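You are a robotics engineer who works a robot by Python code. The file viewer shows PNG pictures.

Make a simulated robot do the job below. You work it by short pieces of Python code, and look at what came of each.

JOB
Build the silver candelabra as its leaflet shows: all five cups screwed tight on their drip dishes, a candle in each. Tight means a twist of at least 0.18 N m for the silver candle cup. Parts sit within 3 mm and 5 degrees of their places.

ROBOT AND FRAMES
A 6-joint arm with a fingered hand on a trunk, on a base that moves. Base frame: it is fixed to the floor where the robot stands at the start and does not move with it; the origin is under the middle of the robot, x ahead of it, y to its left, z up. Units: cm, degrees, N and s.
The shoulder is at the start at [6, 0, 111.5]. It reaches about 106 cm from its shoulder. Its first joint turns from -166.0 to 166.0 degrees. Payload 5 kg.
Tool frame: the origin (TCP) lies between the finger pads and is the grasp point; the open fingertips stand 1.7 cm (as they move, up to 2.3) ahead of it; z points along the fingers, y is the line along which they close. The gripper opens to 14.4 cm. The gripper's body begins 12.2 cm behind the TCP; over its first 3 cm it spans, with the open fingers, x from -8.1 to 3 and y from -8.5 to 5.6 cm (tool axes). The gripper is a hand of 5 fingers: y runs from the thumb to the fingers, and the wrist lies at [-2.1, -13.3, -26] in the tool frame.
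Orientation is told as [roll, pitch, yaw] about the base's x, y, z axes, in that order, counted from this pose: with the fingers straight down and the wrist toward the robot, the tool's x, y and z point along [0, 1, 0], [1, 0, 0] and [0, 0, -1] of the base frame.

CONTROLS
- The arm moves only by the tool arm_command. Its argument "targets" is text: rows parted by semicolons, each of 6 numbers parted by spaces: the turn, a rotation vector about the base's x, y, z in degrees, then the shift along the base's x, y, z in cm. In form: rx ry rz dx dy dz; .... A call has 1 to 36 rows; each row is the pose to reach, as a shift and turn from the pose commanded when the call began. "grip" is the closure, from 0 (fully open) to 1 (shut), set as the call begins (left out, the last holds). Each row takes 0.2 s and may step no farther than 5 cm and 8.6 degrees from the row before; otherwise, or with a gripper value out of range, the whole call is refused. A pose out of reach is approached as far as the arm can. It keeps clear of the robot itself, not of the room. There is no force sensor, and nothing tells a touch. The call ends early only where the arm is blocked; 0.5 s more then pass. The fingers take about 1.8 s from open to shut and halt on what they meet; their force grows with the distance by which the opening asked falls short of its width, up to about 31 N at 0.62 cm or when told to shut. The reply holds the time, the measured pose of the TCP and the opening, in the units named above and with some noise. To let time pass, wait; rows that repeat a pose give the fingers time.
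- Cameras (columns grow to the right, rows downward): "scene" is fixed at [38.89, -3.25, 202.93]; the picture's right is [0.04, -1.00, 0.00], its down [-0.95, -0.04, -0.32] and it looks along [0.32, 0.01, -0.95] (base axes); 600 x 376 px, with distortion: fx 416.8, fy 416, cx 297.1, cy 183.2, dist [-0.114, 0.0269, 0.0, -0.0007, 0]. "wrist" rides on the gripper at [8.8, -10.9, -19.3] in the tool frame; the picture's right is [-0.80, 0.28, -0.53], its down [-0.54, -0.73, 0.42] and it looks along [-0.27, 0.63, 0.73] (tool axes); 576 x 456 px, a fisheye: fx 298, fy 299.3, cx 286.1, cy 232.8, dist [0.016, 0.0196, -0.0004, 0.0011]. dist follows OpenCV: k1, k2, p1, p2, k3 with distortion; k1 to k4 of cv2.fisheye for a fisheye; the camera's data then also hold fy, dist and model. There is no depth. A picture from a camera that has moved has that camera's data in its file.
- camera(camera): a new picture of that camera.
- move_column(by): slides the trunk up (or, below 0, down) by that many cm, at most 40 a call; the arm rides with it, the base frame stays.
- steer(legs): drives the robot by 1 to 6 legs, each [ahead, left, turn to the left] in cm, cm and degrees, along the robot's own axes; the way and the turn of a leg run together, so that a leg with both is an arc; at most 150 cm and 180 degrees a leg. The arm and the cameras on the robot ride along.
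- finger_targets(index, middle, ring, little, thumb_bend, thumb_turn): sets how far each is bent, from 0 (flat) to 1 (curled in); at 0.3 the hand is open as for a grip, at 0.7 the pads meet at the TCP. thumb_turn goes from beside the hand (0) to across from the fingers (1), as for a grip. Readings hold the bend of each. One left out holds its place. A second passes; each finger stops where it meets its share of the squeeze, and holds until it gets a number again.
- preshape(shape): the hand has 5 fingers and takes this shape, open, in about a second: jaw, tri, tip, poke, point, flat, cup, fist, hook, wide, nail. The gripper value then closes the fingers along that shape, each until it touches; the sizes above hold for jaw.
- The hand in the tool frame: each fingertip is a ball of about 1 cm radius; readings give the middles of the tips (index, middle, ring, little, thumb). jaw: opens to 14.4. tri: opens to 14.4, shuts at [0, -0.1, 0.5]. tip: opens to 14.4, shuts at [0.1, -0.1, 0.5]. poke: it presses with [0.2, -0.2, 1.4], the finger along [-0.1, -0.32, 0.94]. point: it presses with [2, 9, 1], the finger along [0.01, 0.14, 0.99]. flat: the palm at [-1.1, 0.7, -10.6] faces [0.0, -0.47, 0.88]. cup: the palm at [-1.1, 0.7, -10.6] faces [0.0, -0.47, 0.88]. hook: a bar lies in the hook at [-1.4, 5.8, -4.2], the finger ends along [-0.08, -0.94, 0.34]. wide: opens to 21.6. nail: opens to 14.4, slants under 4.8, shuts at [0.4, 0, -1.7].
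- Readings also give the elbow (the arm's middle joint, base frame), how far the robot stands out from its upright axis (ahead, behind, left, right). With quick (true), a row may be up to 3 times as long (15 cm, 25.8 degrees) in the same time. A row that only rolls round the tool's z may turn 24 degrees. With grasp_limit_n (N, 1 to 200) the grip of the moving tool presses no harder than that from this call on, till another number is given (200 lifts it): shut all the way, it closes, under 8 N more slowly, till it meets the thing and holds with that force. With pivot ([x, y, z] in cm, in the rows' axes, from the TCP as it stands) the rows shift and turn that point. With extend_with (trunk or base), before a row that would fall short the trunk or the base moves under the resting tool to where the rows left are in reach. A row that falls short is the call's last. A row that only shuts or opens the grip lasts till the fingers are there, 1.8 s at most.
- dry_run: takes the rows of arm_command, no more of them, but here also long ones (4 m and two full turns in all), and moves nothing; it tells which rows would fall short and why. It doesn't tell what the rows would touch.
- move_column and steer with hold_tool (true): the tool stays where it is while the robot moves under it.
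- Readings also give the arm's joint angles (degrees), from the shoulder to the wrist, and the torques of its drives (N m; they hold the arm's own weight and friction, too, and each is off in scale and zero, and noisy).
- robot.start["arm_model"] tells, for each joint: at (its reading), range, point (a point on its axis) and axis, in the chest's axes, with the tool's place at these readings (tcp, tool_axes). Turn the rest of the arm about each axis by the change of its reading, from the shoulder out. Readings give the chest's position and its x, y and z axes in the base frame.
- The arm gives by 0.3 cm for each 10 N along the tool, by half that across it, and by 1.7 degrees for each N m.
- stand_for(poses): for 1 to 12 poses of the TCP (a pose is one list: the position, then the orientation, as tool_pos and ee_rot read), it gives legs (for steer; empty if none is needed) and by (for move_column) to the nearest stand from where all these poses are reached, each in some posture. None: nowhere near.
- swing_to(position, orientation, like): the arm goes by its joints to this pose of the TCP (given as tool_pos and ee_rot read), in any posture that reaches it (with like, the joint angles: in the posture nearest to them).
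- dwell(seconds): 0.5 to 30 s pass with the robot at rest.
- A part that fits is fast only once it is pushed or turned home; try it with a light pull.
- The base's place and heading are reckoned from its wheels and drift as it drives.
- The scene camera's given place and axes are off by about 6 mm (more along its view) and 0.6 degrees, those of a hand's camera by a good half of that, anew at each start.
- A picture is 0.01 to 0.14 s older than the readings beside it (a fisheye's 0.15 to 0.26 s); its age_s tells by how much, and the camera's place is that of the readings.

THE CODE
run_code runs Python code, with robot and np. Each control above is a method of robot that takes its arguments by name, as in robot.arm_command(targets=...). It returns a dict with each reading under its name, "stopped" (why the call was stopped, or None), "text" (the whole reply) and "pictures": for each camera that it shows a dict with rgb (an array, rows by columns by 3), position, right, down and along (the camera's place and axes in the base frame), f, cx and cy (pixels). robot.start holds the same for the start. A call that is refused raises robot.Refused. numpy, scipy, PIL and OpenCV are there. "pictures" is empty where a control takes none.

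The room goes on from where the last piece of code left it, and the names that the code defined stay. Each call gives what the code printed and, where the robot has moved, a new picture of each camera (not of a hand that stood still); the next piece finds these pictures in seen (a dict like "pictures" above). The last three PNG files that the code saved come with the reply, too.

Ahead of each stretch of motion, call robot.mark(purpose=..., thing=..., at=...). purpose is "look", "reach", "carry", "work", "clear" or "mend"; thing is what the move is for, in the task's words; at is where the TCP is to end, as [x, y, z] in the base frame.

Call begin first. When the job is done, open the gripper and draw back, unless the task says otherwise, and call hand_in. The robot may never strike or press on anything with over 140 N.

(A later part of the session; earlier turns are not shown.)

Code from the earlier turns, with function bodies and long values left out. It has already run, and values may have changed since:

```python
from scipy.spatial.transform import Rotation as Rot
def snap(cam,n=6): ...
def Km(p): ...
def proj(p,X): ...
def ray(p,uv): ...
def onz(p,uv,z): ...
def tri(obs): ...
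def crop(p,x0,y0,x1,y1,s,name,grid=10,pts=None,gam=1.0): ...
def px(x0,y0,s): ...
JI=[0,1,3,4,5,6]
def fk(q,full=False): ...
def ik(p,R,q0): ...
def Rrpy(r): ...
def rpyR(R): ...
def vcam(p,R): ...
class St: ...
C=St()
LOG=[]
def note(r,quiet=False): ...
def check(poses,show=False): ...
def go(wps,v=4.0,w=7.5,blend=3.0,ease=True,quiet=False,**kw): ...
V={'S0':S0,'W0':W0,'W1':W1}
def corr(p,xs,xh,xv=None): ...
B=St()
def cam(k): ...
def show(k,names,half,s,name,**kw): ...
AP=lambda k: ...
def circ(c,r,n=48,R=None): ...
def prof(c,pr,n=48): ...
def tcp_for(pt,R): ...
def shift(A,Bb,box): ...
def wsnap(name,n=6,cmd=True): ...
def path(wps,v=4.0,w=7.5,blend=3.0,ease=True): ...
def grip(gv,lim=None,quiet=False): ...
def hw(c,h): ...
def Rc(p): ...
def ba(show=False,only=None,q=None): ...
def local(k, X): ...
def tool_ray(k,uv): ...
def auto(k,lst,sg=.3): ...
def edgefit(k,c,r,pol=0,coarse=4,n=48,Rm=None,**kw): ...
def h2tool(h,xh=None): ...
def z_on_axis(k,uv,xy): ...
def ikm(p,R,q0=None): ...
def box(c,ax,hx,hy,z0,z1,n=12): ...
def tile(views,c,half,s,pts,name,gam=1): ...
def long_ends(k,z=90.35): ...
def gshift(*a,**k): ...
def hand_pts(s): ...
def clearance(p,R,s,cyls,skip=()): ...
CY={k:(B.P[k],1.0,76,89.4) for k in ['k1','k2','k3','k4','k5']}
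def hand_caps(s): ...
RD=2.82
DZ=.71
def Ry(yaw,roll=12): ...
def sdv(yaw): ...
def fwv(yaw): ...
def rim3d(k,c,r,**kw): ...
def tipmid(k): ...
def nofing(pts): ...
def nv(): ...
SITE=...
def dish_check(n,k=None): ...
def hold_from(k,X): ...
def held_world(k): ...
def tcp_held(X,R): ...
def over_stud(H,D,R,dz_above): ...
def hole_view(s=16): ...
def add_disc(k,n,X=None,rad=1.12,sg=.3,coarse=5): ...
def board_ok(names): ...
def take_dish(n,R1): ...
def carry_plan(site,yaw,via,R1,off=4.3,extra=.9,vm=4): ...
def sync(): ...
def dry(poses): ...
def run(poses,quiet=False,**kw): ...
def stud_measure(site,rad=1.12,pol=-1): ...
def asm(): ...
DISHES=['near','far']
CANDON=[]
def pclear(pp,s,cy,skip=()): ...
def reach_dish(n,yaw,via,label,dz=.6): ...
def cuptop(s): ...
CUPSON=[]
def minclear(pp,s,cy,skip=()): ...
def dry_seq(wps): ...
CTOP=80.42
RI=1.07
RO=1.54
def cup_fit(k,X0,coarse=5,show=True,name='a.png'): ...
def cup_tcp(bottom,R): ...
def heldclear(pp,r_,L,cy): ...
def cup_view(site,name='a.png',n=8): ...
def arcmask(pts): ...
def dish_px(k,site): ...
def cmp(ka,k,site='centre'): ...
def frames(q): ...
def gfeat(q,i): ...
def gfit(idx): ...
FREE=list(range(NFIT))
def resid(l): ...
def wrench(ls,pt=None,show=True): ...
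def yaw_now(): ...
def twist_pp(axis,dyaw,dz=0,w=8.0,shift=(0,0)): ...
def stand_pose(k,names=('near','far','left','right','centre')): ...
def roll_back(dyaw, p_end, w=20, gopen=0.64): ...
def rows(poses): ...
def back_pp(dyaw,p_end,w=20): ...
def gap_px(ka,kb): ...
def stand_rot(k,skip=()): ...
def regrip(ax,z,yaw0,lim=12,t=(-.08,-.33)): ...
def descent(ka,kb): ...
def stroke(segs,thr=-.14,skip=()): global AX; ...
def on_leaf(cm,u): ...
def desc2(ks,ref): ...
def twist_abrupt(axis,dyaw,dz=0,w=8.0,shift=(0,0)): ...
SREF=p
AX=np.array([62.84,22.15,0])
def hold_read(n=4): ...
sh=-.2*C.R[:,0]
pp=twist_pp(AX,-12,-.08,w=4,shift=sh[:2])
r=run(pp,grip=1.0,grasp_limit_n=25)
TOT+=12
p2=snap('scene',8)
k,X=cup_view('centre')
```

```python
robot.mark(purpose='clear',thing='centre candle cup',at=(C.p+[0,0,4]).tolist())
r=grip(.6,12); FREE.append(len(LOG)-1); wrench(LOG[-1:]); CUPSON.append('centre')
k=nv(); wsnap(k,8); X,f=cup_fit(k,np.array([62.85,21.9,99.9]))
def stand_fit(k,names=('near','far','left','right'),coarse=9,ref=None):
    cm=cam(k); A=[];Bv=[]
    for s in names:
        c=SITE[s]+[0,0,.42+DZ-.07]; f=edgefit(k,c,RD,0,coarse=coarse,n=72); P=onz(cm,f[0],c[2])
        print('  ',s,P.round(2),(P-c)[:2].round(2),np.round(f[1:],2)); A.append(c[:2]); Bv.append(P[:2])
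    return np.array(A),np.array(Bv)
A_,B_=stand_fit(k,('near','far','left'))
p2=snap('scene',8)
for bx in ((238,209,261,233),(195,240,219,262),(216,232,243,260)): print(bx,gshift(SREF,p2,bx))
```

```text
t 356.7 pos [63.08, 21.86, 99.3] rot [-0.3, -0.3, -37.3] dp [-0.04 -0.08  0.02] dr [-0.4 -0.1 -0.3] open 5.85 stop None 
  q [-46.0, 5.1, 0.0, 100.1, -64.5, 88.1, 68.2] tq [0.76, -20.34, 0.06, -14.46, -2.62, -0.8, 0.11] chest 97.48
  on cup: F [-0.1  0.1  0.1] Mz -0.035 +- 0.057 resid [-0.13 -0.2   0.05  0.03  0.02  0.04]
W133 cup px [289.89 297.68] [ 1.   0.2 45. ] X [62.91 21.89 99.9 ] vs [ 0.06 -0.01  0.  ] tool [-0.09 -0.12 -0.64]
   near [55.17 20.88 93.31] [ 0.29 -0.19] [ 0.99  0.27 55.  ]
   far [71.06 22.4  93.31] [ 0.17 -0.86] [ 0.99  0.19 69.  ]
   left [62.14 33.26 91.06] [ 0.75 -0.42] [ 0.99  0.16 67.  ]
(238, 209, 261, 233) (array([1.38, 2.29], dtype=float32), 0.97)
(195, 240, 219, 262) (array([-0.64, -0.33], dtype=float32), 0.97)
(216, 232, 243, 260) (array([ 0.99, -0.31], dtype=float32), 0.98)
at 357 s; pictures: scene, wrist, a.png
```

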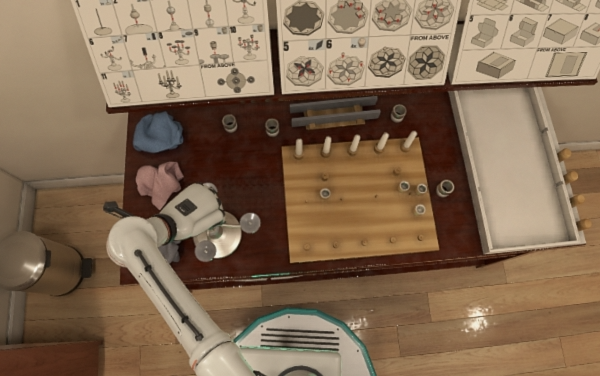

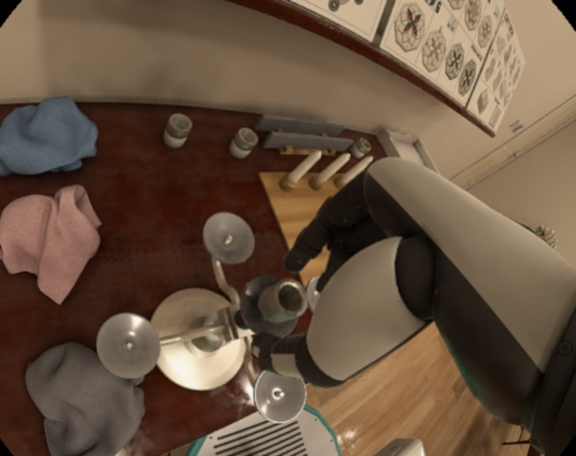

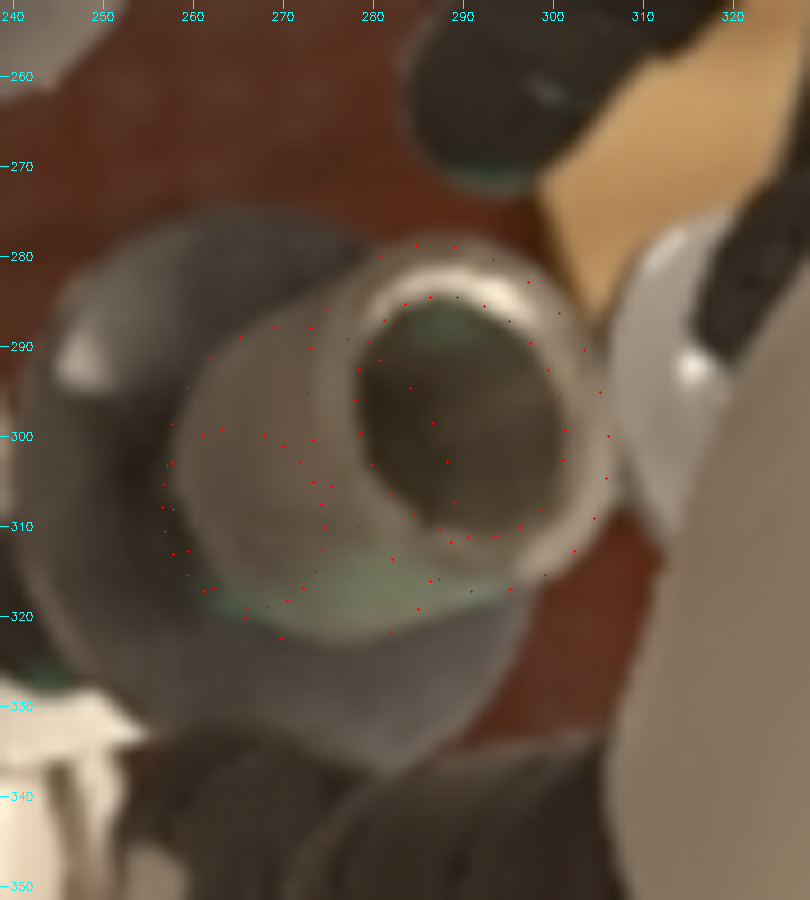

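```python
def move_sites(th,sh):
    c=SITE['centre'].copy(); Rz=Rot.from_euler('z',th,degrees=True).as_matrix()
    for s in SITE: SITE[s]=c+Rz@(SITE[s]-c)+[sh[0],sh[1],0]
SITE0={s:v.copy() for s,v in SITE.items()}
move_sites(-3.5,(.06,-.30)); print({s:v.round(2) for s,v in SITE.items()})
SREF=p2
TOPZ=3.93; CL=3.6
def cuptop(s): return SITE[s]+[0,0,TOPZ]
def asm():
    c=SITE['centre']
    d={'sleeve':(c,1.1,88,96.0),'stem':(c,2.2,76,90.5)}
    for s in ('near','far','left','right'): d['s_'+s]=(SITE[s],1.15,85,SITE[s][2]+1.2)
    for s in DISHES: d['d_'+s]=(SITE[s],RD,SITE[s][2]+.6,SITE[s][2]+1.1)
    for s in CUPSON: d['c_'+s]=(SITE[s],1.57,SITE[s][2],SITE[s][2]+TOPZ+.05)
    for s in CANDON: d['k_'+s]=(SITE[s],1.0,SITE[s][2],SITE[s][2]+14.5)
    return d
TC=np.array([-.12,-.35,0])
def spose(ax,yaw,z): R=Ry(yaw,0); return np.r_[ax[:2],z]-R@TC,R
for s,ys in (('right',range(140,-211,-20)),('left',range(160,-121,-20)),('near',range(-10,-161,-10)),('far',range(170,19,-10))):
    cy={k:v for k,v in asm().items() if s not in k}; print(s)
    q=ik(*spose(SITE[s],20,cuptop(s)[2]-.4),np.array([-20,0,0,110,0,50,0.]))[0]
    for y in np.linspace(20,ys[0],8): q=ik(*spose(SITE[s],y,cuptop(s)[2]-.4),q)[0]
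    for y in ys:
        p,R=spose(SITE[s],y,cuptop(s)[2]-.4); q,e=ik(p,R,q); a=clearance(p,R,2.35,cy); b=clearance(p,R,3.45,cy)
        print('  %5d'%y,q[JI].round(0),'%.2f'%e,'%.1f/%.1f %s %d'%(a[0],b[0],b[1],b[2]))
```

```text
{'near': array([54.89, 21.26, 92.25]), 'far': array([71.01, 22.47, 92.25]), 'left': array([62.15, 33.45, 90.  ]), 'right': array([63.77, 10.31, 90.  ]), 'centre': array([62.92, 21.87, 96.  ])}
right
    140 [  -9.   23.   85.  -14.  120. -174.] 0.00 1.5/1.5 d_centre 8
    120 [  -6.   18.   92.    0.  106. -154.] 0.00 1.9/1.9 d_centre 6
    100 [  -4.   11.  101.   12.   90. -135.] 0.00 2.5/2.3 d_centre 1
     80 [  -4.    4.  110.   20.   74. -115.] 0.00 2.2/2.0 d_centre 1
     60 [ -5.  -3. 117.  25.  58. -92.] 0.00 3.1/2.9 d_centre 1
     40 [-10.  -8. 123.  20.  42. -62.] 0.00 4.7/4.6 d_centre 1
     20 [-16. -12. 126.  -3.  33. -16.] 0.00 6.6/6.5 d_far 0
      0 [-23. -11. 126. -36.  39.  31.] 0.00 7.6/7.6 d_near 10
    -20 [-30.  -8. 123. -53.  54.  58.] 0.00 6.0/6.1 d_centre 12
    -40 [-34.  -2. 117. -61.  72.  73.] 0.00 4.6/4.4 d_centre 12
    -60 [-35.   5. 109. -64.  88.  83.] 0.00 3.4/3.1 d_centre 12
    -80 [-35.  12. 100. -66. 104.  90.] 0.00 2.8/2.4 d_centre 12
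   -100 [-32.  18.  92. -67. 119.  96.] 0.00 3.1/2.7 d_centre 12
   -120 [-29.  24.  84. -67. 132. 102.] 0.00 4.0/3.8 d_centre 12
   -140 [-26.  28.  78. -65. 142. 110.] 0.00 4.7/4.7 d_centre 8
   -160 [-21.  30.  75. -58. 147. 122.] 0.00 3.3/3.3 d_centre 8
   -180 [-17.  30.  75. -45. 143. 141.] 0.00 2.5/2.5 d_centre 8
   -200 [-13.  27.  79. -29. 133. 164.] 0.00 1.4/1.4 d_centre 8
left
    160 [ -33.   42.   55.  -19.  133. -174.] 0.00 6.1/6.1 d_centre 12
    140 [ -30.   35.   67.   -2.  112. -149.] 0.00 4.6/4.4 d_centre 12
    120 [ -29.   27.   79.   10.   93. -128.] 0.00 3.4/3.1 d_centre 12
    100 [ -29.   19.   90.   19.   74. -108.] 0.00 2.9/2.4 d_centre 12
     80 [-31.  13.  99.  22.  57. -85.] 0.00 3.1/2.7 d_centre 12
     60 [-34.   8. 105.  16.  41. -54.] 0.00 4.0/3.7 d_centre 12
     40 [-40.   5. 109.  -8.  34.  -9.] 0.00 4.7/4.7 d_centre 8
     20 [-45.   5. 108. -37.  41.  32.] 0.00 3.3/3.3 d_centre 8
      0 [-50.   9. 104. -53.  56.  56.] 0.00 2.6/2.6 d_centre 8
    -20 [-53.  15.  97. -61.  74.  69.] 0.00 1.4/1.4 d_centre 8
    -40 [-54.  21.  87. -66.  93.  77.] 0.00 1.5/1.5 d_centre 8
    -60 [-54.  29.  76. -70. 112.  82.] 0.00 1.9/1.9 d_centre 6
    -80 [-52.  37.  64. -75. 132.  83.] 0.00 2.5/2.3 d_centre 1
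   -100 [-50.  45.  52. -86. 156.  80.] 0.00 2.2/2.0 d_centre 1
   -120 [ -47.   51.   40. -107.  187.   66.] 3.54 3.0/2.9 d_centre 1
near
    -10 [-49. -12. 123. -57.  64.  61.] 0.00 -0.3/-1.0 d_centre 0
    -20 [-51.  -9. 120. -60.  73.  68.] 0.00 0.1/-0.4 d_centre 0
    -30 [-52.  -5. 117. -63.  81.  74.] 0.00 0.7/0.5 d_centre 0
    -40 [-53.  -2. 113. -65.  89.  79.] 0.00 1.4/1.3 d_centre 1
    -50 [-53.   2. 109. -66.  97.  83.] 0.00 2.2/2.2 d_centre 1
    -60 [-52.   6. 105. -67. 105.  87.] 0.00 3.0/3.2 d_centre 1
    -70 [-52.   9. 101. -67. 112.  90.] 0.00 3.8/4.1 d_centre 0
    -80 [-50.  12.  97. -68. 119.  93.] 0.00 4.5/4.8 d_centre 0
    -90 [-49.  15.  93. -68. 126.  96.] 0.00 4.4/4.7 d_centre 10
   -100 [-47.  18.  89. -68. 132.  99.] 0.00 3.8/4.1 d_centre 10
   -110 [-45.  20.  86. -67. 138. 103.] 0.00 3.2/3.3 d_centre 11
   -120 [-43.  22.  84. -66. 142. 107.] 0.00 2.5/2.5 d_centre 11
   -130 [-41.  23.  82. -64. 146. 112.] 0.00 1.9/1.7 d_centre 11
   -140 [-39.  24.  80. -61. 148. 119.] 0.00 1.2/0.9 d_centre 11
   -150 [-37.  25.  80. -55. 148. 127.] 0.00 0.7/0.2 d_centre 10
   -160 [-35.  24.  80. -49. 145. 137.] 0.00 0.3/-0.4 d_centre 10
far
    170 [ -23.   51.   38.  -53.  165. -216.] 2.03 -0.2/-0.9 d_centre 0
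    160 [ -21.   51.   38.  -48.  165. -206.] 0.00 0.1/-0.3 d_centre 0
    150 [ -20.   46.   45.  -28.  145. -183.] 0.00 0.7/0.5 d_centre 0
    140 [ -19.   42.   52.  -16.  132. -167.] 0.00 1.4/1.4 d_centre 1
    130 [ -17.   38.   59.   -7.  120. -154.] 0.00 2.2/2.3 d_centre 1
    120 [ -16.   34.   66.    0.  110. -142.] 0.00 3.0/3.2 d_centre 1
    110 [ -16.   29.   72.    7.  100. -131.] 0.00 3.9/4.1 d_centre 0
    100 [ -16.   25.   78.   12.   90. -121.] 0.00 4.5/4.9 d_centre 0
     90 [ -16.   21.   84.   16.   81. -110.] 0.00 4.4/4.7 d_centre 10
     80 [-16.  18.  89.  18.  72. -99.] 0.00 3.9/4.1 d_centre 10
     70 [-17.  14.  94.  20.  63. -87.] 0.00 3.2/3.4 d_centre 11
     60 [-18.  11.  98.  19.  55. -74.] 0.00 2.6/2.5 d_centre 11
     50 [-20.   9. 101.  15.  47. -58.] 0.00 1.9/1.7 d_centre 11
     40 [-23.   7. 103.   7.  41. -40.] 0.00 1.3/0.9 d_centre 11
     30 [-25.   6. 104.  -4.  38. -18.] 0.00 0.8/0.2 d_centre 11
     20 [-28.   5. 105. -19.  39.   4.] 0.00 0.4/-0.3 d_centre 10
at 357 s; pictures: none, as the robot has not moved
```

```python
def cup_goal(n,yaw,gd): 
    R1=Ry(yaw,0); return np.r_[B.P[n][:2],CTOP-gd+.48]-R1@TC,R1
g,R1=cup_goal('c2',70,1.0)
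via=[(C.p+[0,0,3.5],C.R),(np.array([66,12,102.5]),Ry(-15,0)),(np.array([73,-3,96]),Ry(35,0))]
pp=path(via+[(g+[0,0,7],R1),(g+[0,0,2.5],R1),(g,R1)],v=[3,4.2,4.2,4.2,3,1.5],blend=2.5); check(pp,True)
cy={**asm(),**{k:v for k,v in CY.items() if k!='c2'},'Lblock':(np.array([82.8,-10.5,0]),1.2,76,80.6)}
print(dry(pp)); mc=minclear(pp[1:],3.9,cy); print(mc); assert mc[0][0]>.9
robot.mark(purpose='reach',thing='candle cup for the right arm',at=g.tolist())
r=run(pp,grip=.6); FREE.append(len(LOG)-1); k=nv(); wsnap(k); X,f=cup_fit(k,np.r_[B.P['c2'][:2],CTOP])
```

```text
check: rows 23 max step 20.8 end [  17.   33.    0.   91.   22.   74. -130.] min|J6| 43.0 ok
(True, 'every row is in reach')
[(1.71, 'c_centre', 10, 0), (1.77, 'c_centre', 10, 1), (2.33, 'Lblock', 6, 20), (2.33, 'Lblock', 6, 21)]
t 362.1 pos [76.55, -10.23, 79.9] rot [0.1, -0.2, 69.9] dp [-0.12  0.    0.  ] dr [ 0.2  0.  -0.1] open 5.86 stop None 
  q [17.5, 32.1, 0.0, 91.5, 22.6, 73.3, -130.4] tq [0.81, -29.45, 0.31, -13.16, 1.93, 1.34, 0.13] chest 97.52
W134 cup px [287.92 300.78] [ 1.01  0.17 47.  ] X [ 76.6  -10.62  80.42] vs [-0.07 -0.02  0.  ] tool [-0.07 -0.37 -0.51]
at 362 s; pictures: scene, wrist, a.png
```

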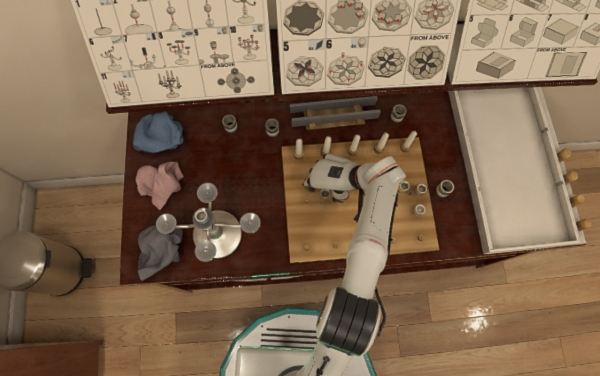

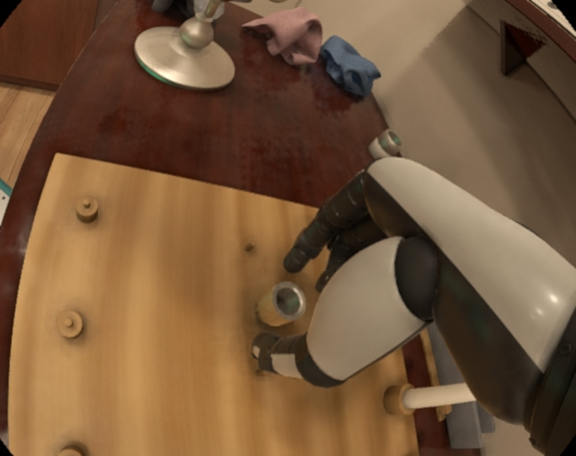

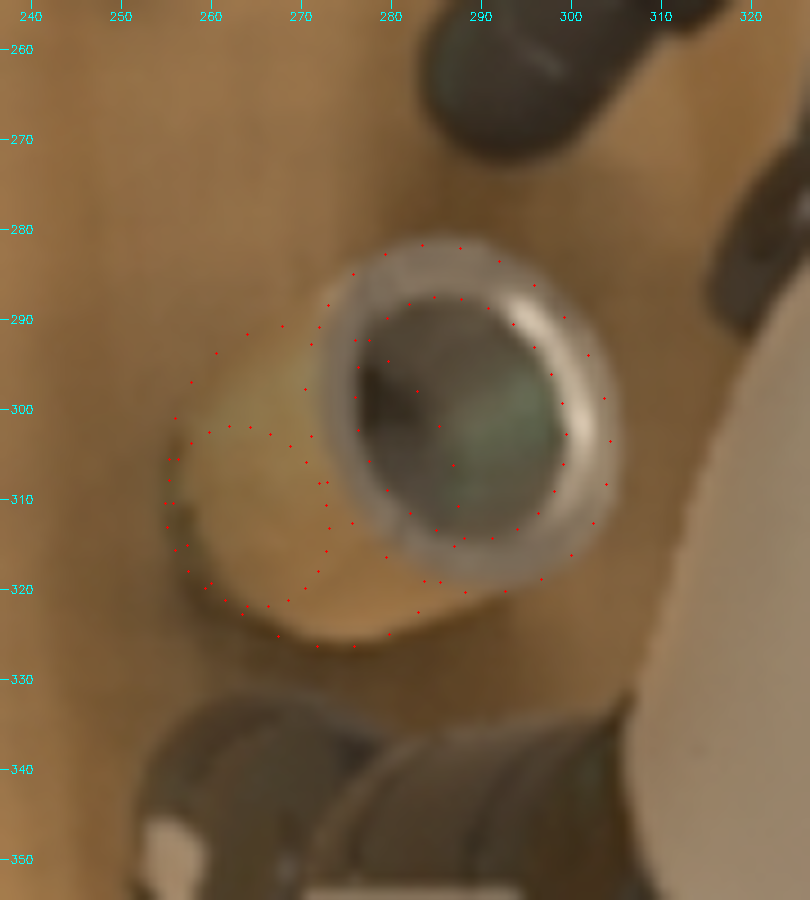

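```python
def take_cup(X,lim=10):
    r=grip(1.0,lim); print(r['fingertips'][0],r['fingertips'][4])
    k=nv(); wsnap(k); X2,f=cup_fit(k,X,name='b.png'); hold_from(k,X2); return k,X2
def side_measure(site):
    k=nv(); wsnap(k,10); cm=cam(k); H=held_world(k); X,f=cup_fit(k,H,coarse=4,show=False); hold_from(k,X)
    c=SITE[site]+[0,0,1.06]; rim=edgefit(k,c,RD,0,coarse=6,n=72,mask=lambda p:(p[:,0]<252).astype(float)); Dn=onz(cm,rim[0],c[2])
    print('  dish',Dn.round(2),(Dn-c).round(2),np.round(rim[1:],2))
    pts=np.vstack([prof(X,[(RI,0),(RO,0),(1.5,-2.4),(1.0,-3.7)],24),prof(Dn,[(.25,0),(.38,-.7),(RD,0)],24)])
    crop(V[k],195,260,315,350,11,'a.png',pts=proj(cm,pts),grid=10,gam=.8)
    u=proj(cm,Dn)[0].astype(int); crop(V[k],u[0]-14,u[1]-10,u[0]+10,u[1]+12,30,'b.png',pts=proj(cm,prof(Dn,[(.25,0),(.25,-.7)],24)),grid=2,gam=1.3)
    return k,X,Dn
k,X=take_cup(X); CY.pop('c2',None)
yaw=125; R2=Ry(yaw,0); ST=SITE['right']+[0,0,1.06]
tgt=cup_tcp(ST+3.2*sdv(yaw)+[0,0,1.15],R2)
wps=[(C.p+[0,0,2],R1),(C.p+[-1.5,2,10],R1),(np.array([70,4,97]),Ry(105,0)),(tgt+[.3,-1,1.5],R2),(tgt,R2)]
pp=path(wps,v=[1.5,3.5,4.2,3.5,2],blend=2.5); check(pp,True); print(dry(pp))
cy={**asm(),**CY}; print(minclear(pp,2.3,cy)); print(heldclear(pp,RO,CL,cy))
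```

```text
t 364.2 pos [76.55, -10.23, 79.89] rot [0.1, -0.2, 69.9] dp [-0.12  0.   -0.01] dr [ 0.2  0.  -0.1] open 2.38 stop None 
  q [17.5, 32.1, 0.0, 91.5, 22.6, 73.3, -130.4] tq [1.23, -29.48, -0.11, -13.34, 2.08, 1.43, 0.01] chest 97.52
[0.11, 2.06, 0.63] [-0.08, -2.67, 0.41]
W135 cup px [289.49 299.8 ] [ 0.99  0.16 48.  ] X [ 76.74 -10.52  80.42] vs [0.14 0.1  0.  ] tool [-0.17 -0.23 -0.52]
check: rows 17 max step 5.1 end [  -8.   23.    0.   82.   -5.  113. -158.] min|J6| 74.0 ok
(True, 'every row is in reach')
[(1.62, 'd_centre', 3, 16), (1.63, 'd_centre', 3, 15), (1.69, 'd_centre', 3, 14), (2.01, 'd_centre', 3, 13)]
[(1.11, 'd_right', 16), (1.12, 'd_right', 15), (1.13, 's_right', 16), (1.14, 's_right', 15), (1.17, 'd_right', 14), (1.18, 's_right', 14)]
at 364 s; pictures: scene, wrist, b.png
```

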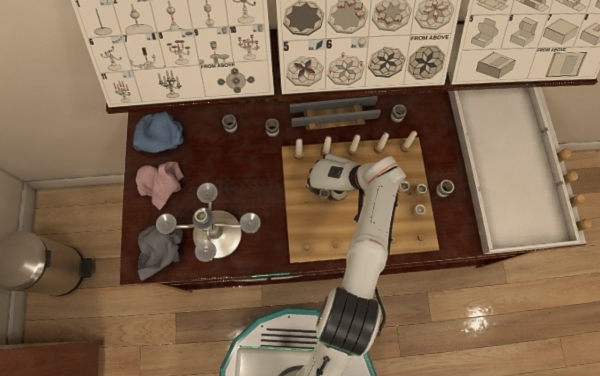

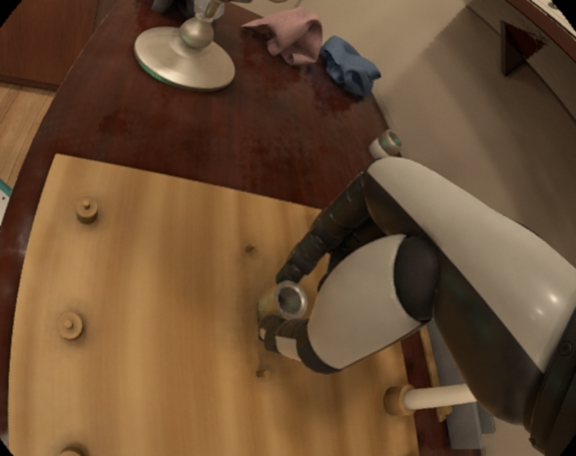

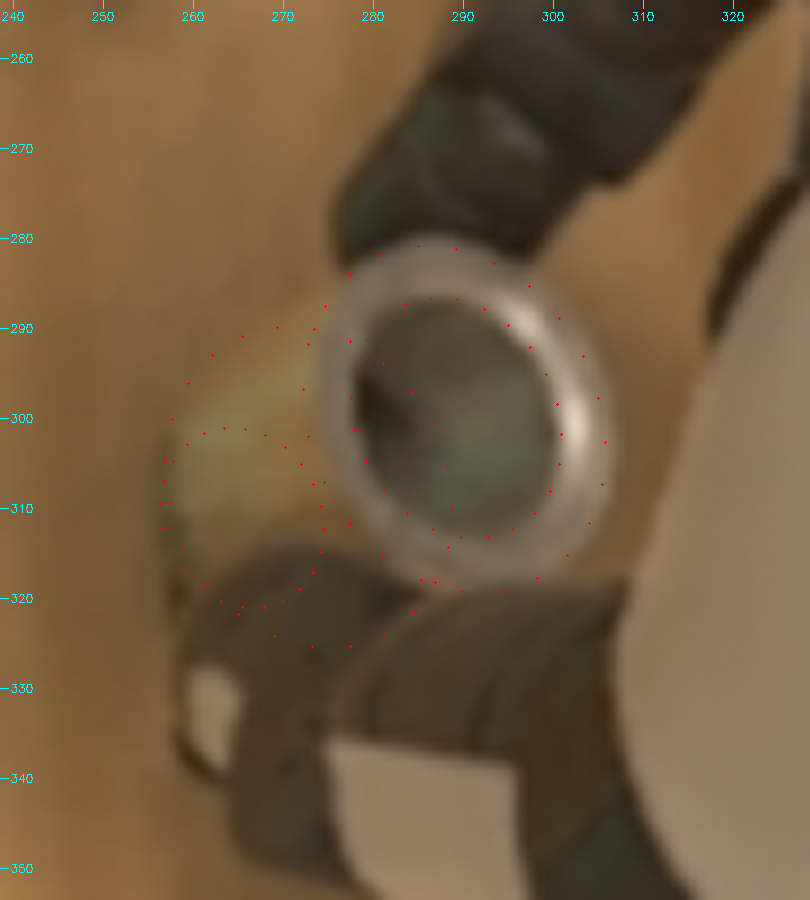

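```python
robot.mark(purpose='carry',thing='candle cup for the right arm',at=cup_tcp(ST,R2).tolist())
r=run(pp); k,X,Dn=side_measure('right')
```

```text
t 367.9 pos [66.19, 12.18, 95.42] rot [0.3, -0.1, 124.9] dp [ 0.07 -0.06  0.13] dr [-0.1  0.3 -0.1] open 2.46 stop None 
  q [-8.4, 23.1, 0.0, 82.2, -4.8, 113.6, -157.4] tq [1.5, -26.42, 0.18, -12.83, 2.18, 1.9, 0.08] chest 97.46
W136 cup px [289.46 300.31] [ 1.01  0.14 48.  ] X [66.49 12.13 95.88] vs [ 0.03 -0.03  0.  ] tool [-0.18 -0.27 -0.52]
  dish [63.82 10.25 91.06] [ 0.05 -0.07  0.  ] [ 1.    0.26 49.  ]
at 368 s; pictures: scene, wrist, a.png, b.png
```

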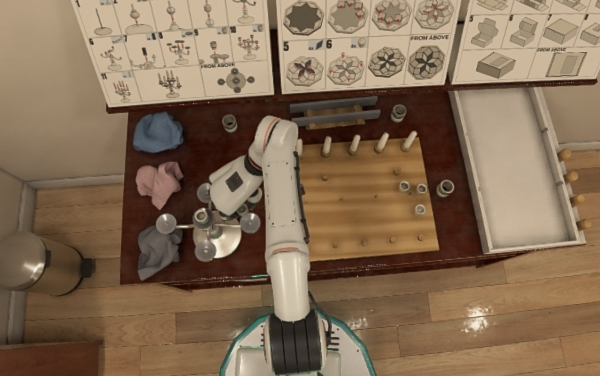

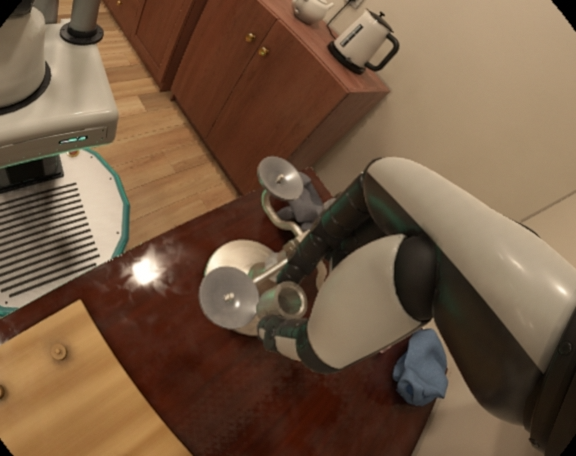

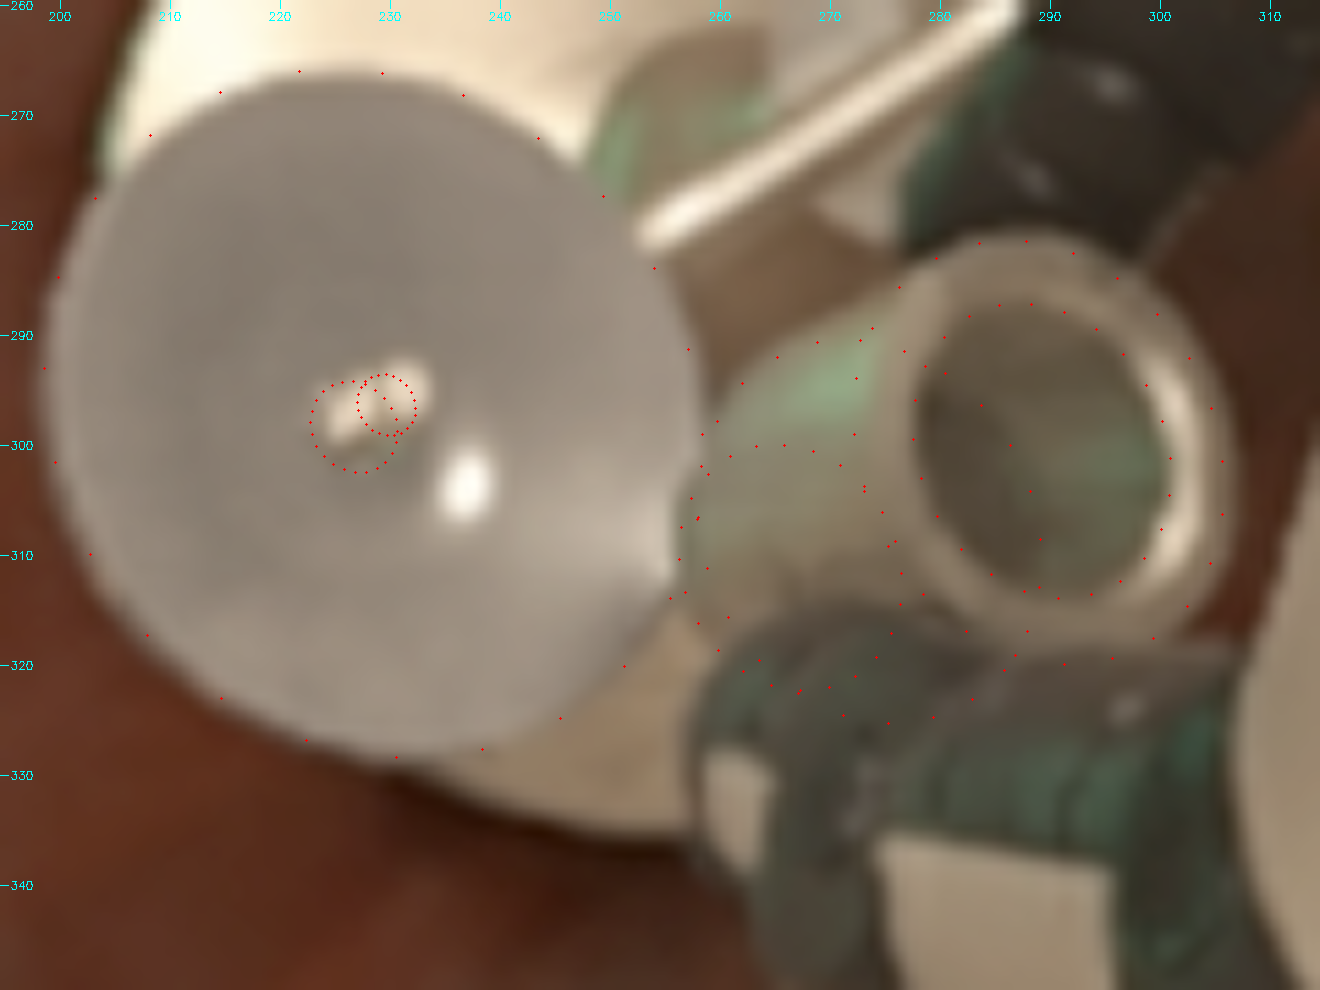

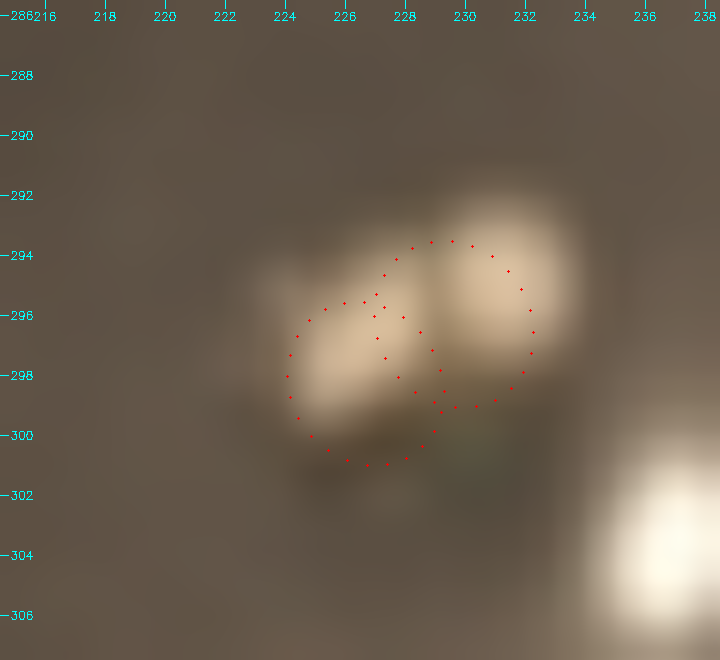

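```python
cm=cam(k)
for z in (91.06,91.25,91.4): print(z,onz(cm,np.array([231.0,295.0]),z).round(2))
T=(onz(cm,np.array([231.0,295.0]),91.35)+Dn)/2
def to_stud(X,T,ztop):
    d=T-X; p1=C.p+[d[0],d[1],-.2]; p2=C.p+[d[0],d[1],ztop-X[2]]
    r=go([(p1,C.R),(p2,C.R)],v=[1.5,.4],blend=0); return wrench(LOG[-1:])
w=to_stud(X,T,cuptop('right')[2]+.75); k,X=cup_view('right')
```

```text
91.06 [63.78 10.43 91.06]
91.25 [63.79 10.33 91.25]
91.4 [63.8  10.25 91.4 ]
t 369.7 pos [63.43, 10.36, 94.16] rot [0.0, 0.0, 124.8] dp [-0.01 -0.01  0.06] dr [ 0.   0.  -0.2] open 2.5 stop None 
  q [-6.8, 18.5, 0.0, 90.4, -3.4, 110.1, -158.9] tq [1.1, -24.46, 0.4, -13.22, 1.99, 1.88, 0.06] chest 97.46
  on cup: F [ 0.5 -0.1  0.2] Mz -0.029 +- 0.070 resid [ 0.22 -0.42 -0.04  0.02 -0.14 -0.01]
W137 cup px [289.19 300.36] [ 1.01  0.17 43.  ] X [63.75 10.26 94.66] vs [-0.01 -0.03  0.  ] tool [-0.16 -0.29 -0.52]
   shift px in hand [-0.27  0.05]
at 370 s; pictures: scene, wrist, a.png
```

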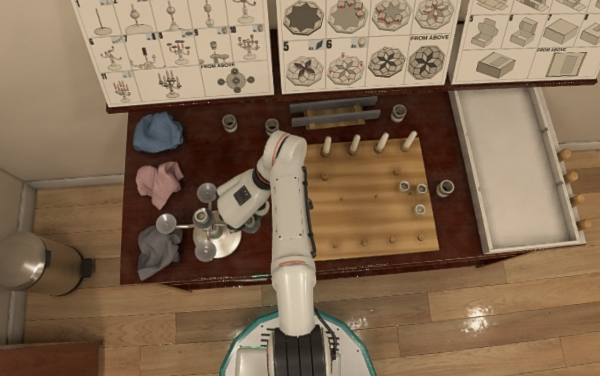

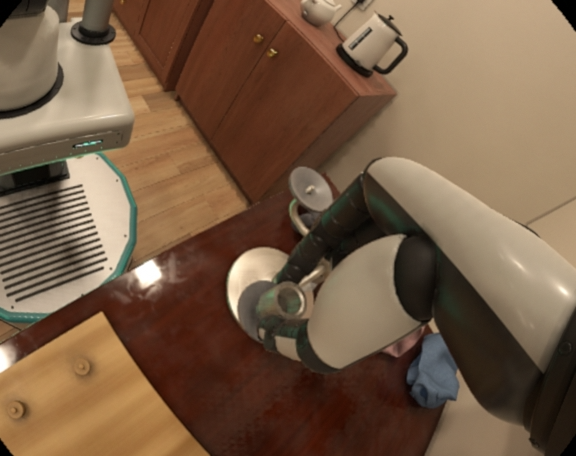

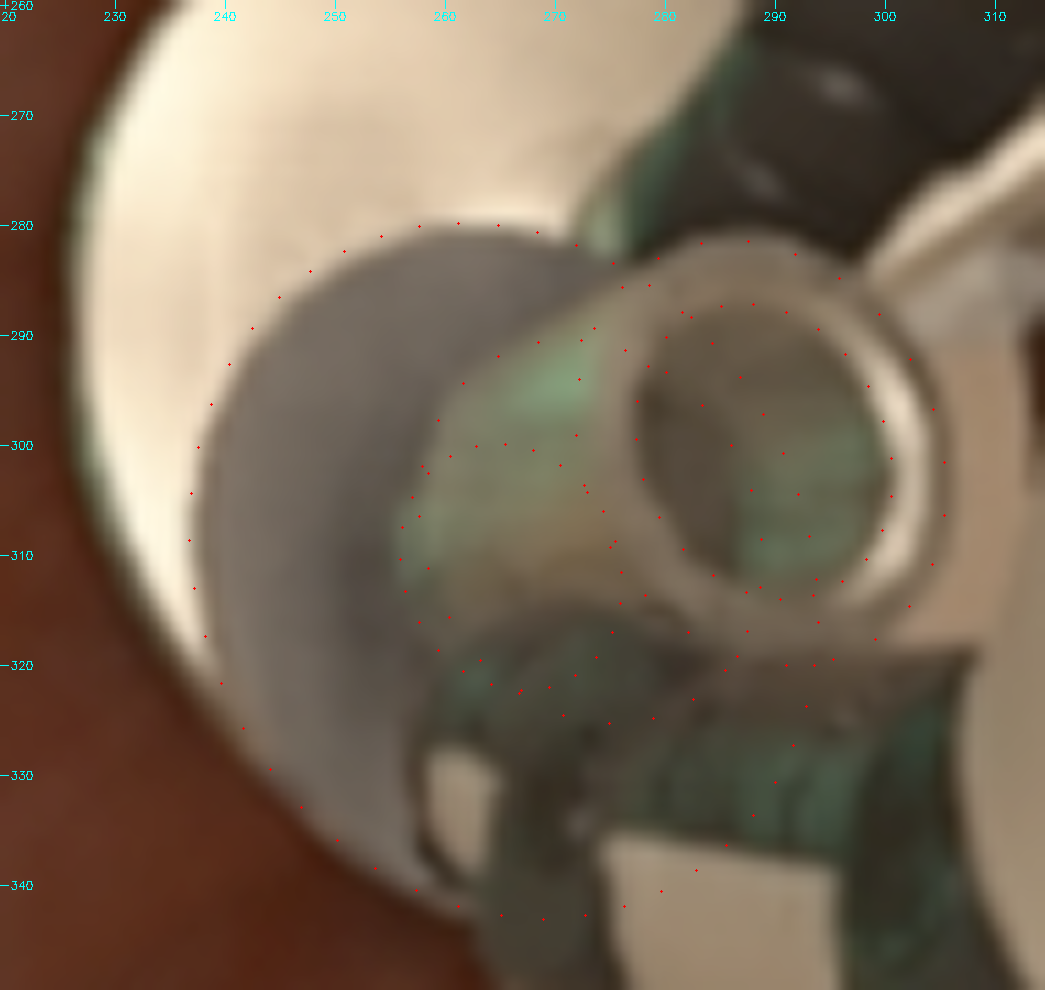

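```python
ka=k
r=go([(C.p+[0.03,0,-.42],C.R)],v=.3); w=wrench(LOG[-1:]); k,X=cup_view('right'); cmp(ka,k)
```

```text
t 371.0 pos [63.45, 10.38, 94.01] rot [-0.1, 0.0, 124.8] dp [-0.02  0.01  0.33] dr [ 0.1 -0.1 -0.2] open 2.5 stop None 
  q [-6.8, 18.5, 0.0, 90.6, -3.2, 109.7, -158.8] tq [0.36, -21.31, 0.26, -11.08, 1.38, 1.12, -0.04] chest 97.47
  on cup: F [ 0.4  0.4 -6.7] Mz 0.011 +- 0.070 resid [-0.52  2.72  2.09 -0.59 -0.89 -0.11]
W138 cup px [290.22 300.25] [ 1.01  0.14 47.  ] X [63.83 10.37 94.42] vs [0.03 0.07 0.  ] tool [-0.24 -0.23 -0.52]
   shift px in hand [ 0.76 -0.06]
(232, 282, 256, 338) (array([0.5, 0.1], dtype=float32), 0.99) (280, 283, 303, 318) (array([ 0.86, -0.3 ], dtype=float32), 0.96)
at 371 s; pictures: scene, wrist, a.png
```

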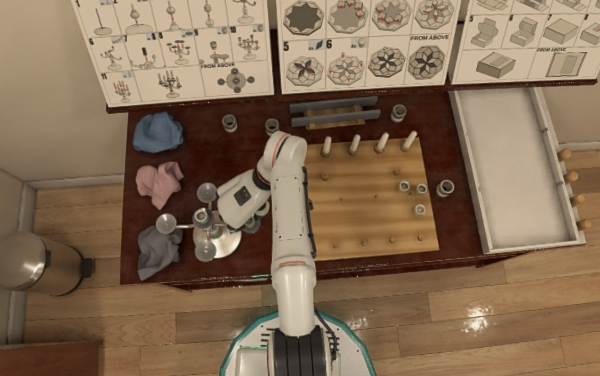

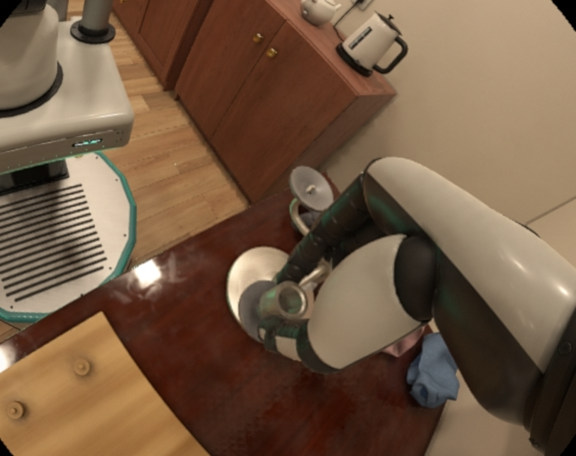

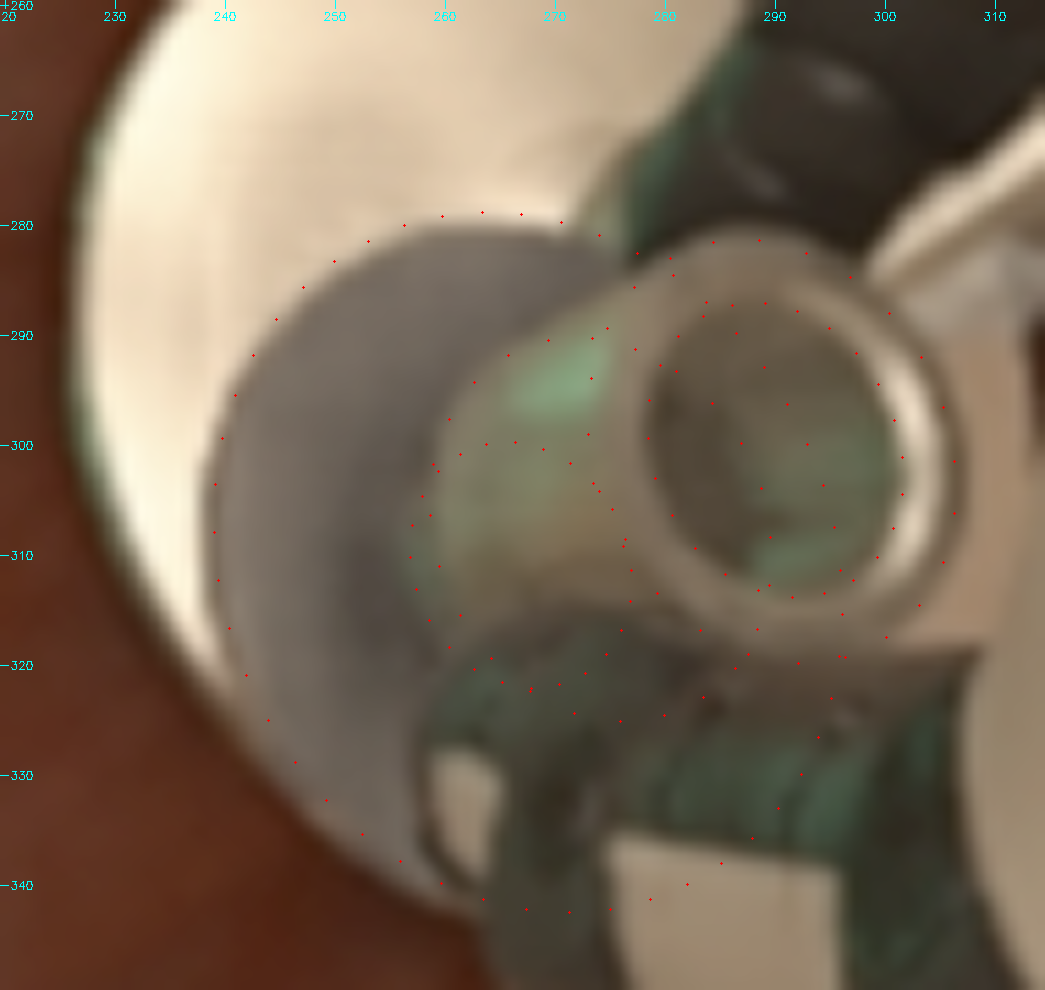

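```python
SR={'right':(238,209,262,235),'near':(195,240,219,262),'left':(154,213,178,237),'far':(195,180,219,203)}
def scene_chk(names=('right','near','left','far')):
    p2=snap('scene',3); o={}
    for s in names:
        g_=gshift(SREF2,p2,SR[s])
        if g_[1]>.93: o[s]=g_[0].tolist()
    print('  scene px',{s:np.round(v,2).tolist() for s,v in o.items()}); return o
AX=C.p+C.R@np.array([-.13,-.3,0]); print(AX)
robot.mark(purpose='work',thing='candle cup on the right arm',at=C.p.tolist())
TOT=0
for dy,dz in ((-75,.15),(-75,-.02),(-75,-.02),(-75,-.02)):
    r=run(twist_pp(AX,dy,dz,w=8.4),quiet=True); TOT-=dy; w=wrench(LOG[-1:]); k=nv(); wsnap(k); X,f=cup_fit(k,held_world(k),coarse=4,show=False)
    print(round(yaw_now()),np.round(np.array(r['tool_pos'])-C.p,2))
    if np.hypot(w[0],w[1])>3.5 or abs(w[2])>7 or w[5]<-.2: break
k,X=cup_view('right')
```

```text
[63.75101849 10.19950769 93.67640888]
  on cup: F [ 1.3 -2.1 -4. ] Mz -0.094 +- 0.068 resid [ 1.16  1.25  1.88 -0.75 -0.67 -0.14]
W139 cup px [289.51 299.73] [ 1.01  0.15 37.  ] X [63.79 10.3  94.43] vs [0.02 0.04 0.  ] tool [-0.17 -0.22 -0.52]
50 [-0.09  0.05  0.13]
  on cup: F [ 0.4 -1.2 -2.6] Mz 0.013 +- 0.057 resid [ 0.6   2.03  0.83 -0.    0.32 -0.12]
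W140 cup px [289.21 299.96] [ 1.05  0.3  43.  ] X [63.71 10.28 94.38] vs [0.03 0.02 0.  ] tool [-0.15 -0.25 -0.52]
-25 [-0.04  0.19  0.14]
  on cup: F [-2.4 -1.4 -1.9] Mz -0.076 +- 0.057 resid [ 0.46  1.07  1.55  0.39  0.63 -0.07]
W141 cup px [289.81 300.35] [ 1.01  0.18 43.  ] X [63.6  10.31 94.44] vs [-0.03 -0.01  0.  ] tool [-0.21 -0.26 -0.52]
-100 [0.02 0.23 0.23]
  on cup: F [-2.9 -2.  -3.4] Mz -0.062 +- 0.076 resid [ 0.26  1.77  2.05 -0.34  0.08  0.18]
W142 cup px [289.72 300.01] [ 1.02  0.12 48.  ] X [63.7  10.35 94.43] vs [-0.04  0.01  0.  ] tool [-0.19 -0.23 -0.52]
-175 [-0.    0.11  0.28]
W143 cup px [289.72 300.01] [ 1.02  0.13 48.  ] X [63.7  10.35 94.43] vs [-0.04  0.01  0.  ] tool [-0.19 -0.23 -0.52]
   shift px in hand [ 0.26 -0.3 ]
at 381 s; pictures: scene, wrist, a.png
```

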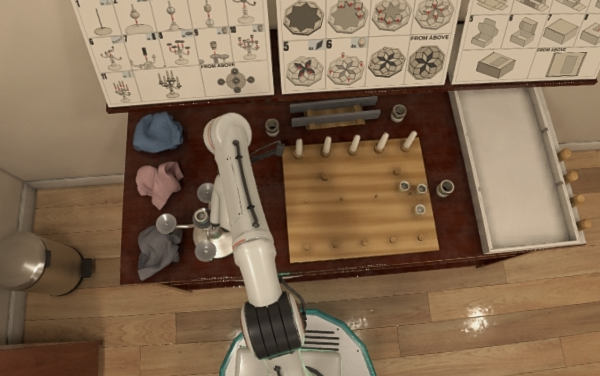

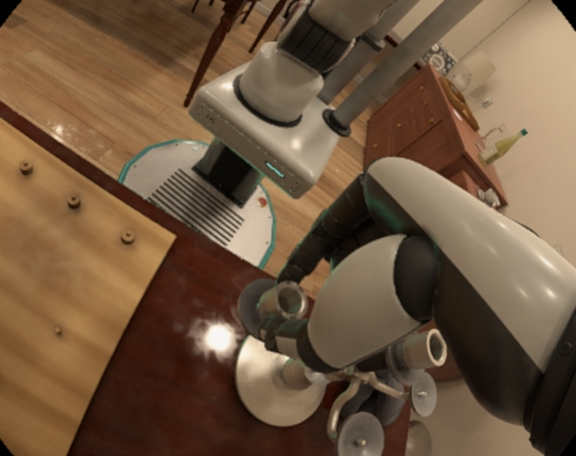

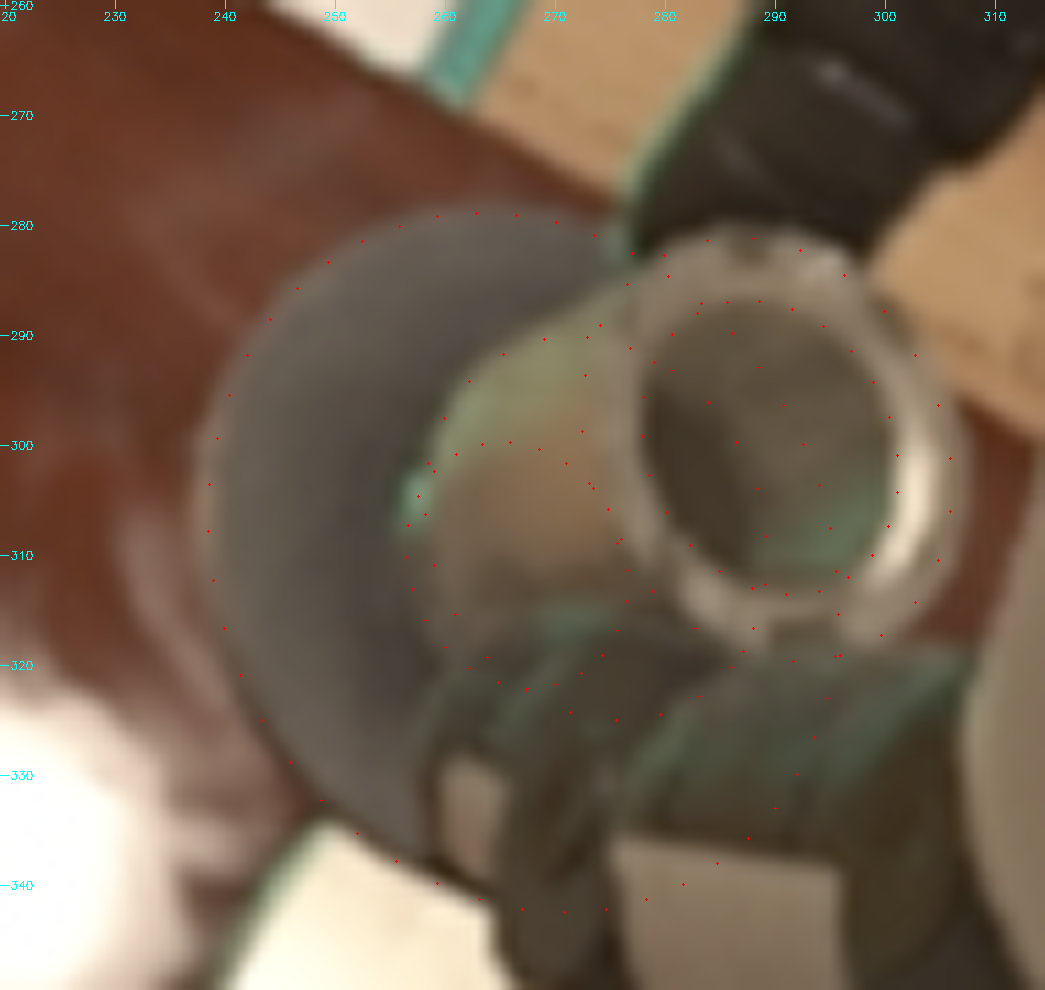

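```python
TC=np.array([-.14,-.28,0])
def gap_meas(k,site):
    # cup rim against the dish rim, along the picture's vertical direction: height of the cup's top over the dish's rim
    cm=cam(k); X0=np.r_[AX[:2],V[k]['tp'][2]+.52]; f=edgefit(k,X0,RI,1,coarse=4); 
    c=np.r_[AX[:2],SITE[site][2]+1.06]; d=edgefit(k,c,RD,0,coarse=3,n=96,mask=lambda p:(((p[:,0]<268)&(p[:,1]<336))|((p[:,1]>322)&(p[:,0]>282)&(p[:,1]<333))).astype(float))
    Dn=onz(cm,d[0],c[2]); z=z_on_axis(cm,f[0],Dn) if False else None
    zs=np.arange(c[2]+2,c[2]+4.5,.005); P=proj(cm,np.c_[np.tile(Dn[:2],(len(zs),1)),zs]); e=np.linalg.norm(P-f[0],axis=1); i=e.argmin()
    Xc=onz(cm,f[0],X0[2]); t=V[k]['tR'].T@(Xc-V[k]['tp'])
    print('  ',k,'cup over dish %.2f (miss %.1f px, dish fit %.2f %.2f %d) cup px'%(zs[i]-c[2],e[i],d[1],d[2],d[3]),f[0].round(1),'tool',t[:2].round(2))
    return zs[i]-c[2],t,f
_ax=AX.copy(); AX=np.array([62.85,22.15,0]); _s=SITE['centre'].copy(); SITE['centre']=SITE0['centre']
for kk in ('W84','W89','W93','W98','W103','W112','W118','W126'): gap_meas(kk,'centre')
SITE['centre']=_s; AX=_ax+[.04,.08,0]
def swing_back(site,yaw0,z,gopen=.65,w=20):
    r=grip(gopen,quiet=True); FREE.append(len(LOG)-1)
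    pe,R0=spose(AX,yaw0,z); dy=(yaw0-yaw_now())%360
    r=run(back_pp(dy,pe,w),quiet=True); FREE.append(len(LOG)-1)
    k=nv(); wsnap(k); return (k,)+gap_meas(k,site)
k,h,t,f=swing_back('right',125,C.p[2]+.15)
GM,SD=gfit(FREE)
assert np.linalg.norm(t[:2]-TC[:2])<.25
r=grip(1.0,10,quiet=True); wrench(LOG[-1:])
pp=twist_pp(AX,-288,+.05,w=8.5); print(len(pp))
```

```text
W84 cup over dish 3.26 (miss 1.6 px, dish fit 1.04 0.21 38) cup px [289.1 300.5] tool [-0.15 -0.3 ]
   W89 cup over dish 3.29 (miss 0.7 px, dish fit 1.02 0.19 41) cup px [289.  299.8] tool [-0.13 -0.25]
   W93 cup over dish 3.21 (miss 1.1 px, dish fit 1.03 0.20 38) cup px [289.2 299.5] tool [-0.13 -0.22]
   W98 cup over dish 3.17 (miss 0.8 px, dish fit 1.02 0.17 39) cup px [289.3 299.5] tool [-0.14 -0.22]
   W103 cup over dish 3.11 (miss 0.9 px, dish fit 1.02 0.17 40) cup px [288.8 299.5] tool [-0.1  -0.24]
   W112 cup over dish 3.08 (miss 0.5 px, dish fit 1.02 0.19 39) cup px [289.2 300. ] tool [-0.15 -0.26]
   W118 cup over dish 2.98 (miss 0.6 px, dish fit 1.03 0.23 37) cup px [289.3 299.5] tool [-0.15 -0.22]
   W126 cup over dish 2.98 (miss 0.7 px, dish fit 1.01 0.19 41) cup px [288.5 299.9] tool [-0.09 -0.28]
   W144 cup over dish 3.47 (miss 1.0 px, dish fit 1.01 0.22 46) cup px [288.1 297.9] tool [-0.   -0.15]
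  on cup: F [-2.2 -1.1  0.1] Mz 0.028 +- 0.071 resid [ 0.36  0.02  0.99 -0.27  0.39  0.11]
37
at 390 s; pictures: scene, wrist
```

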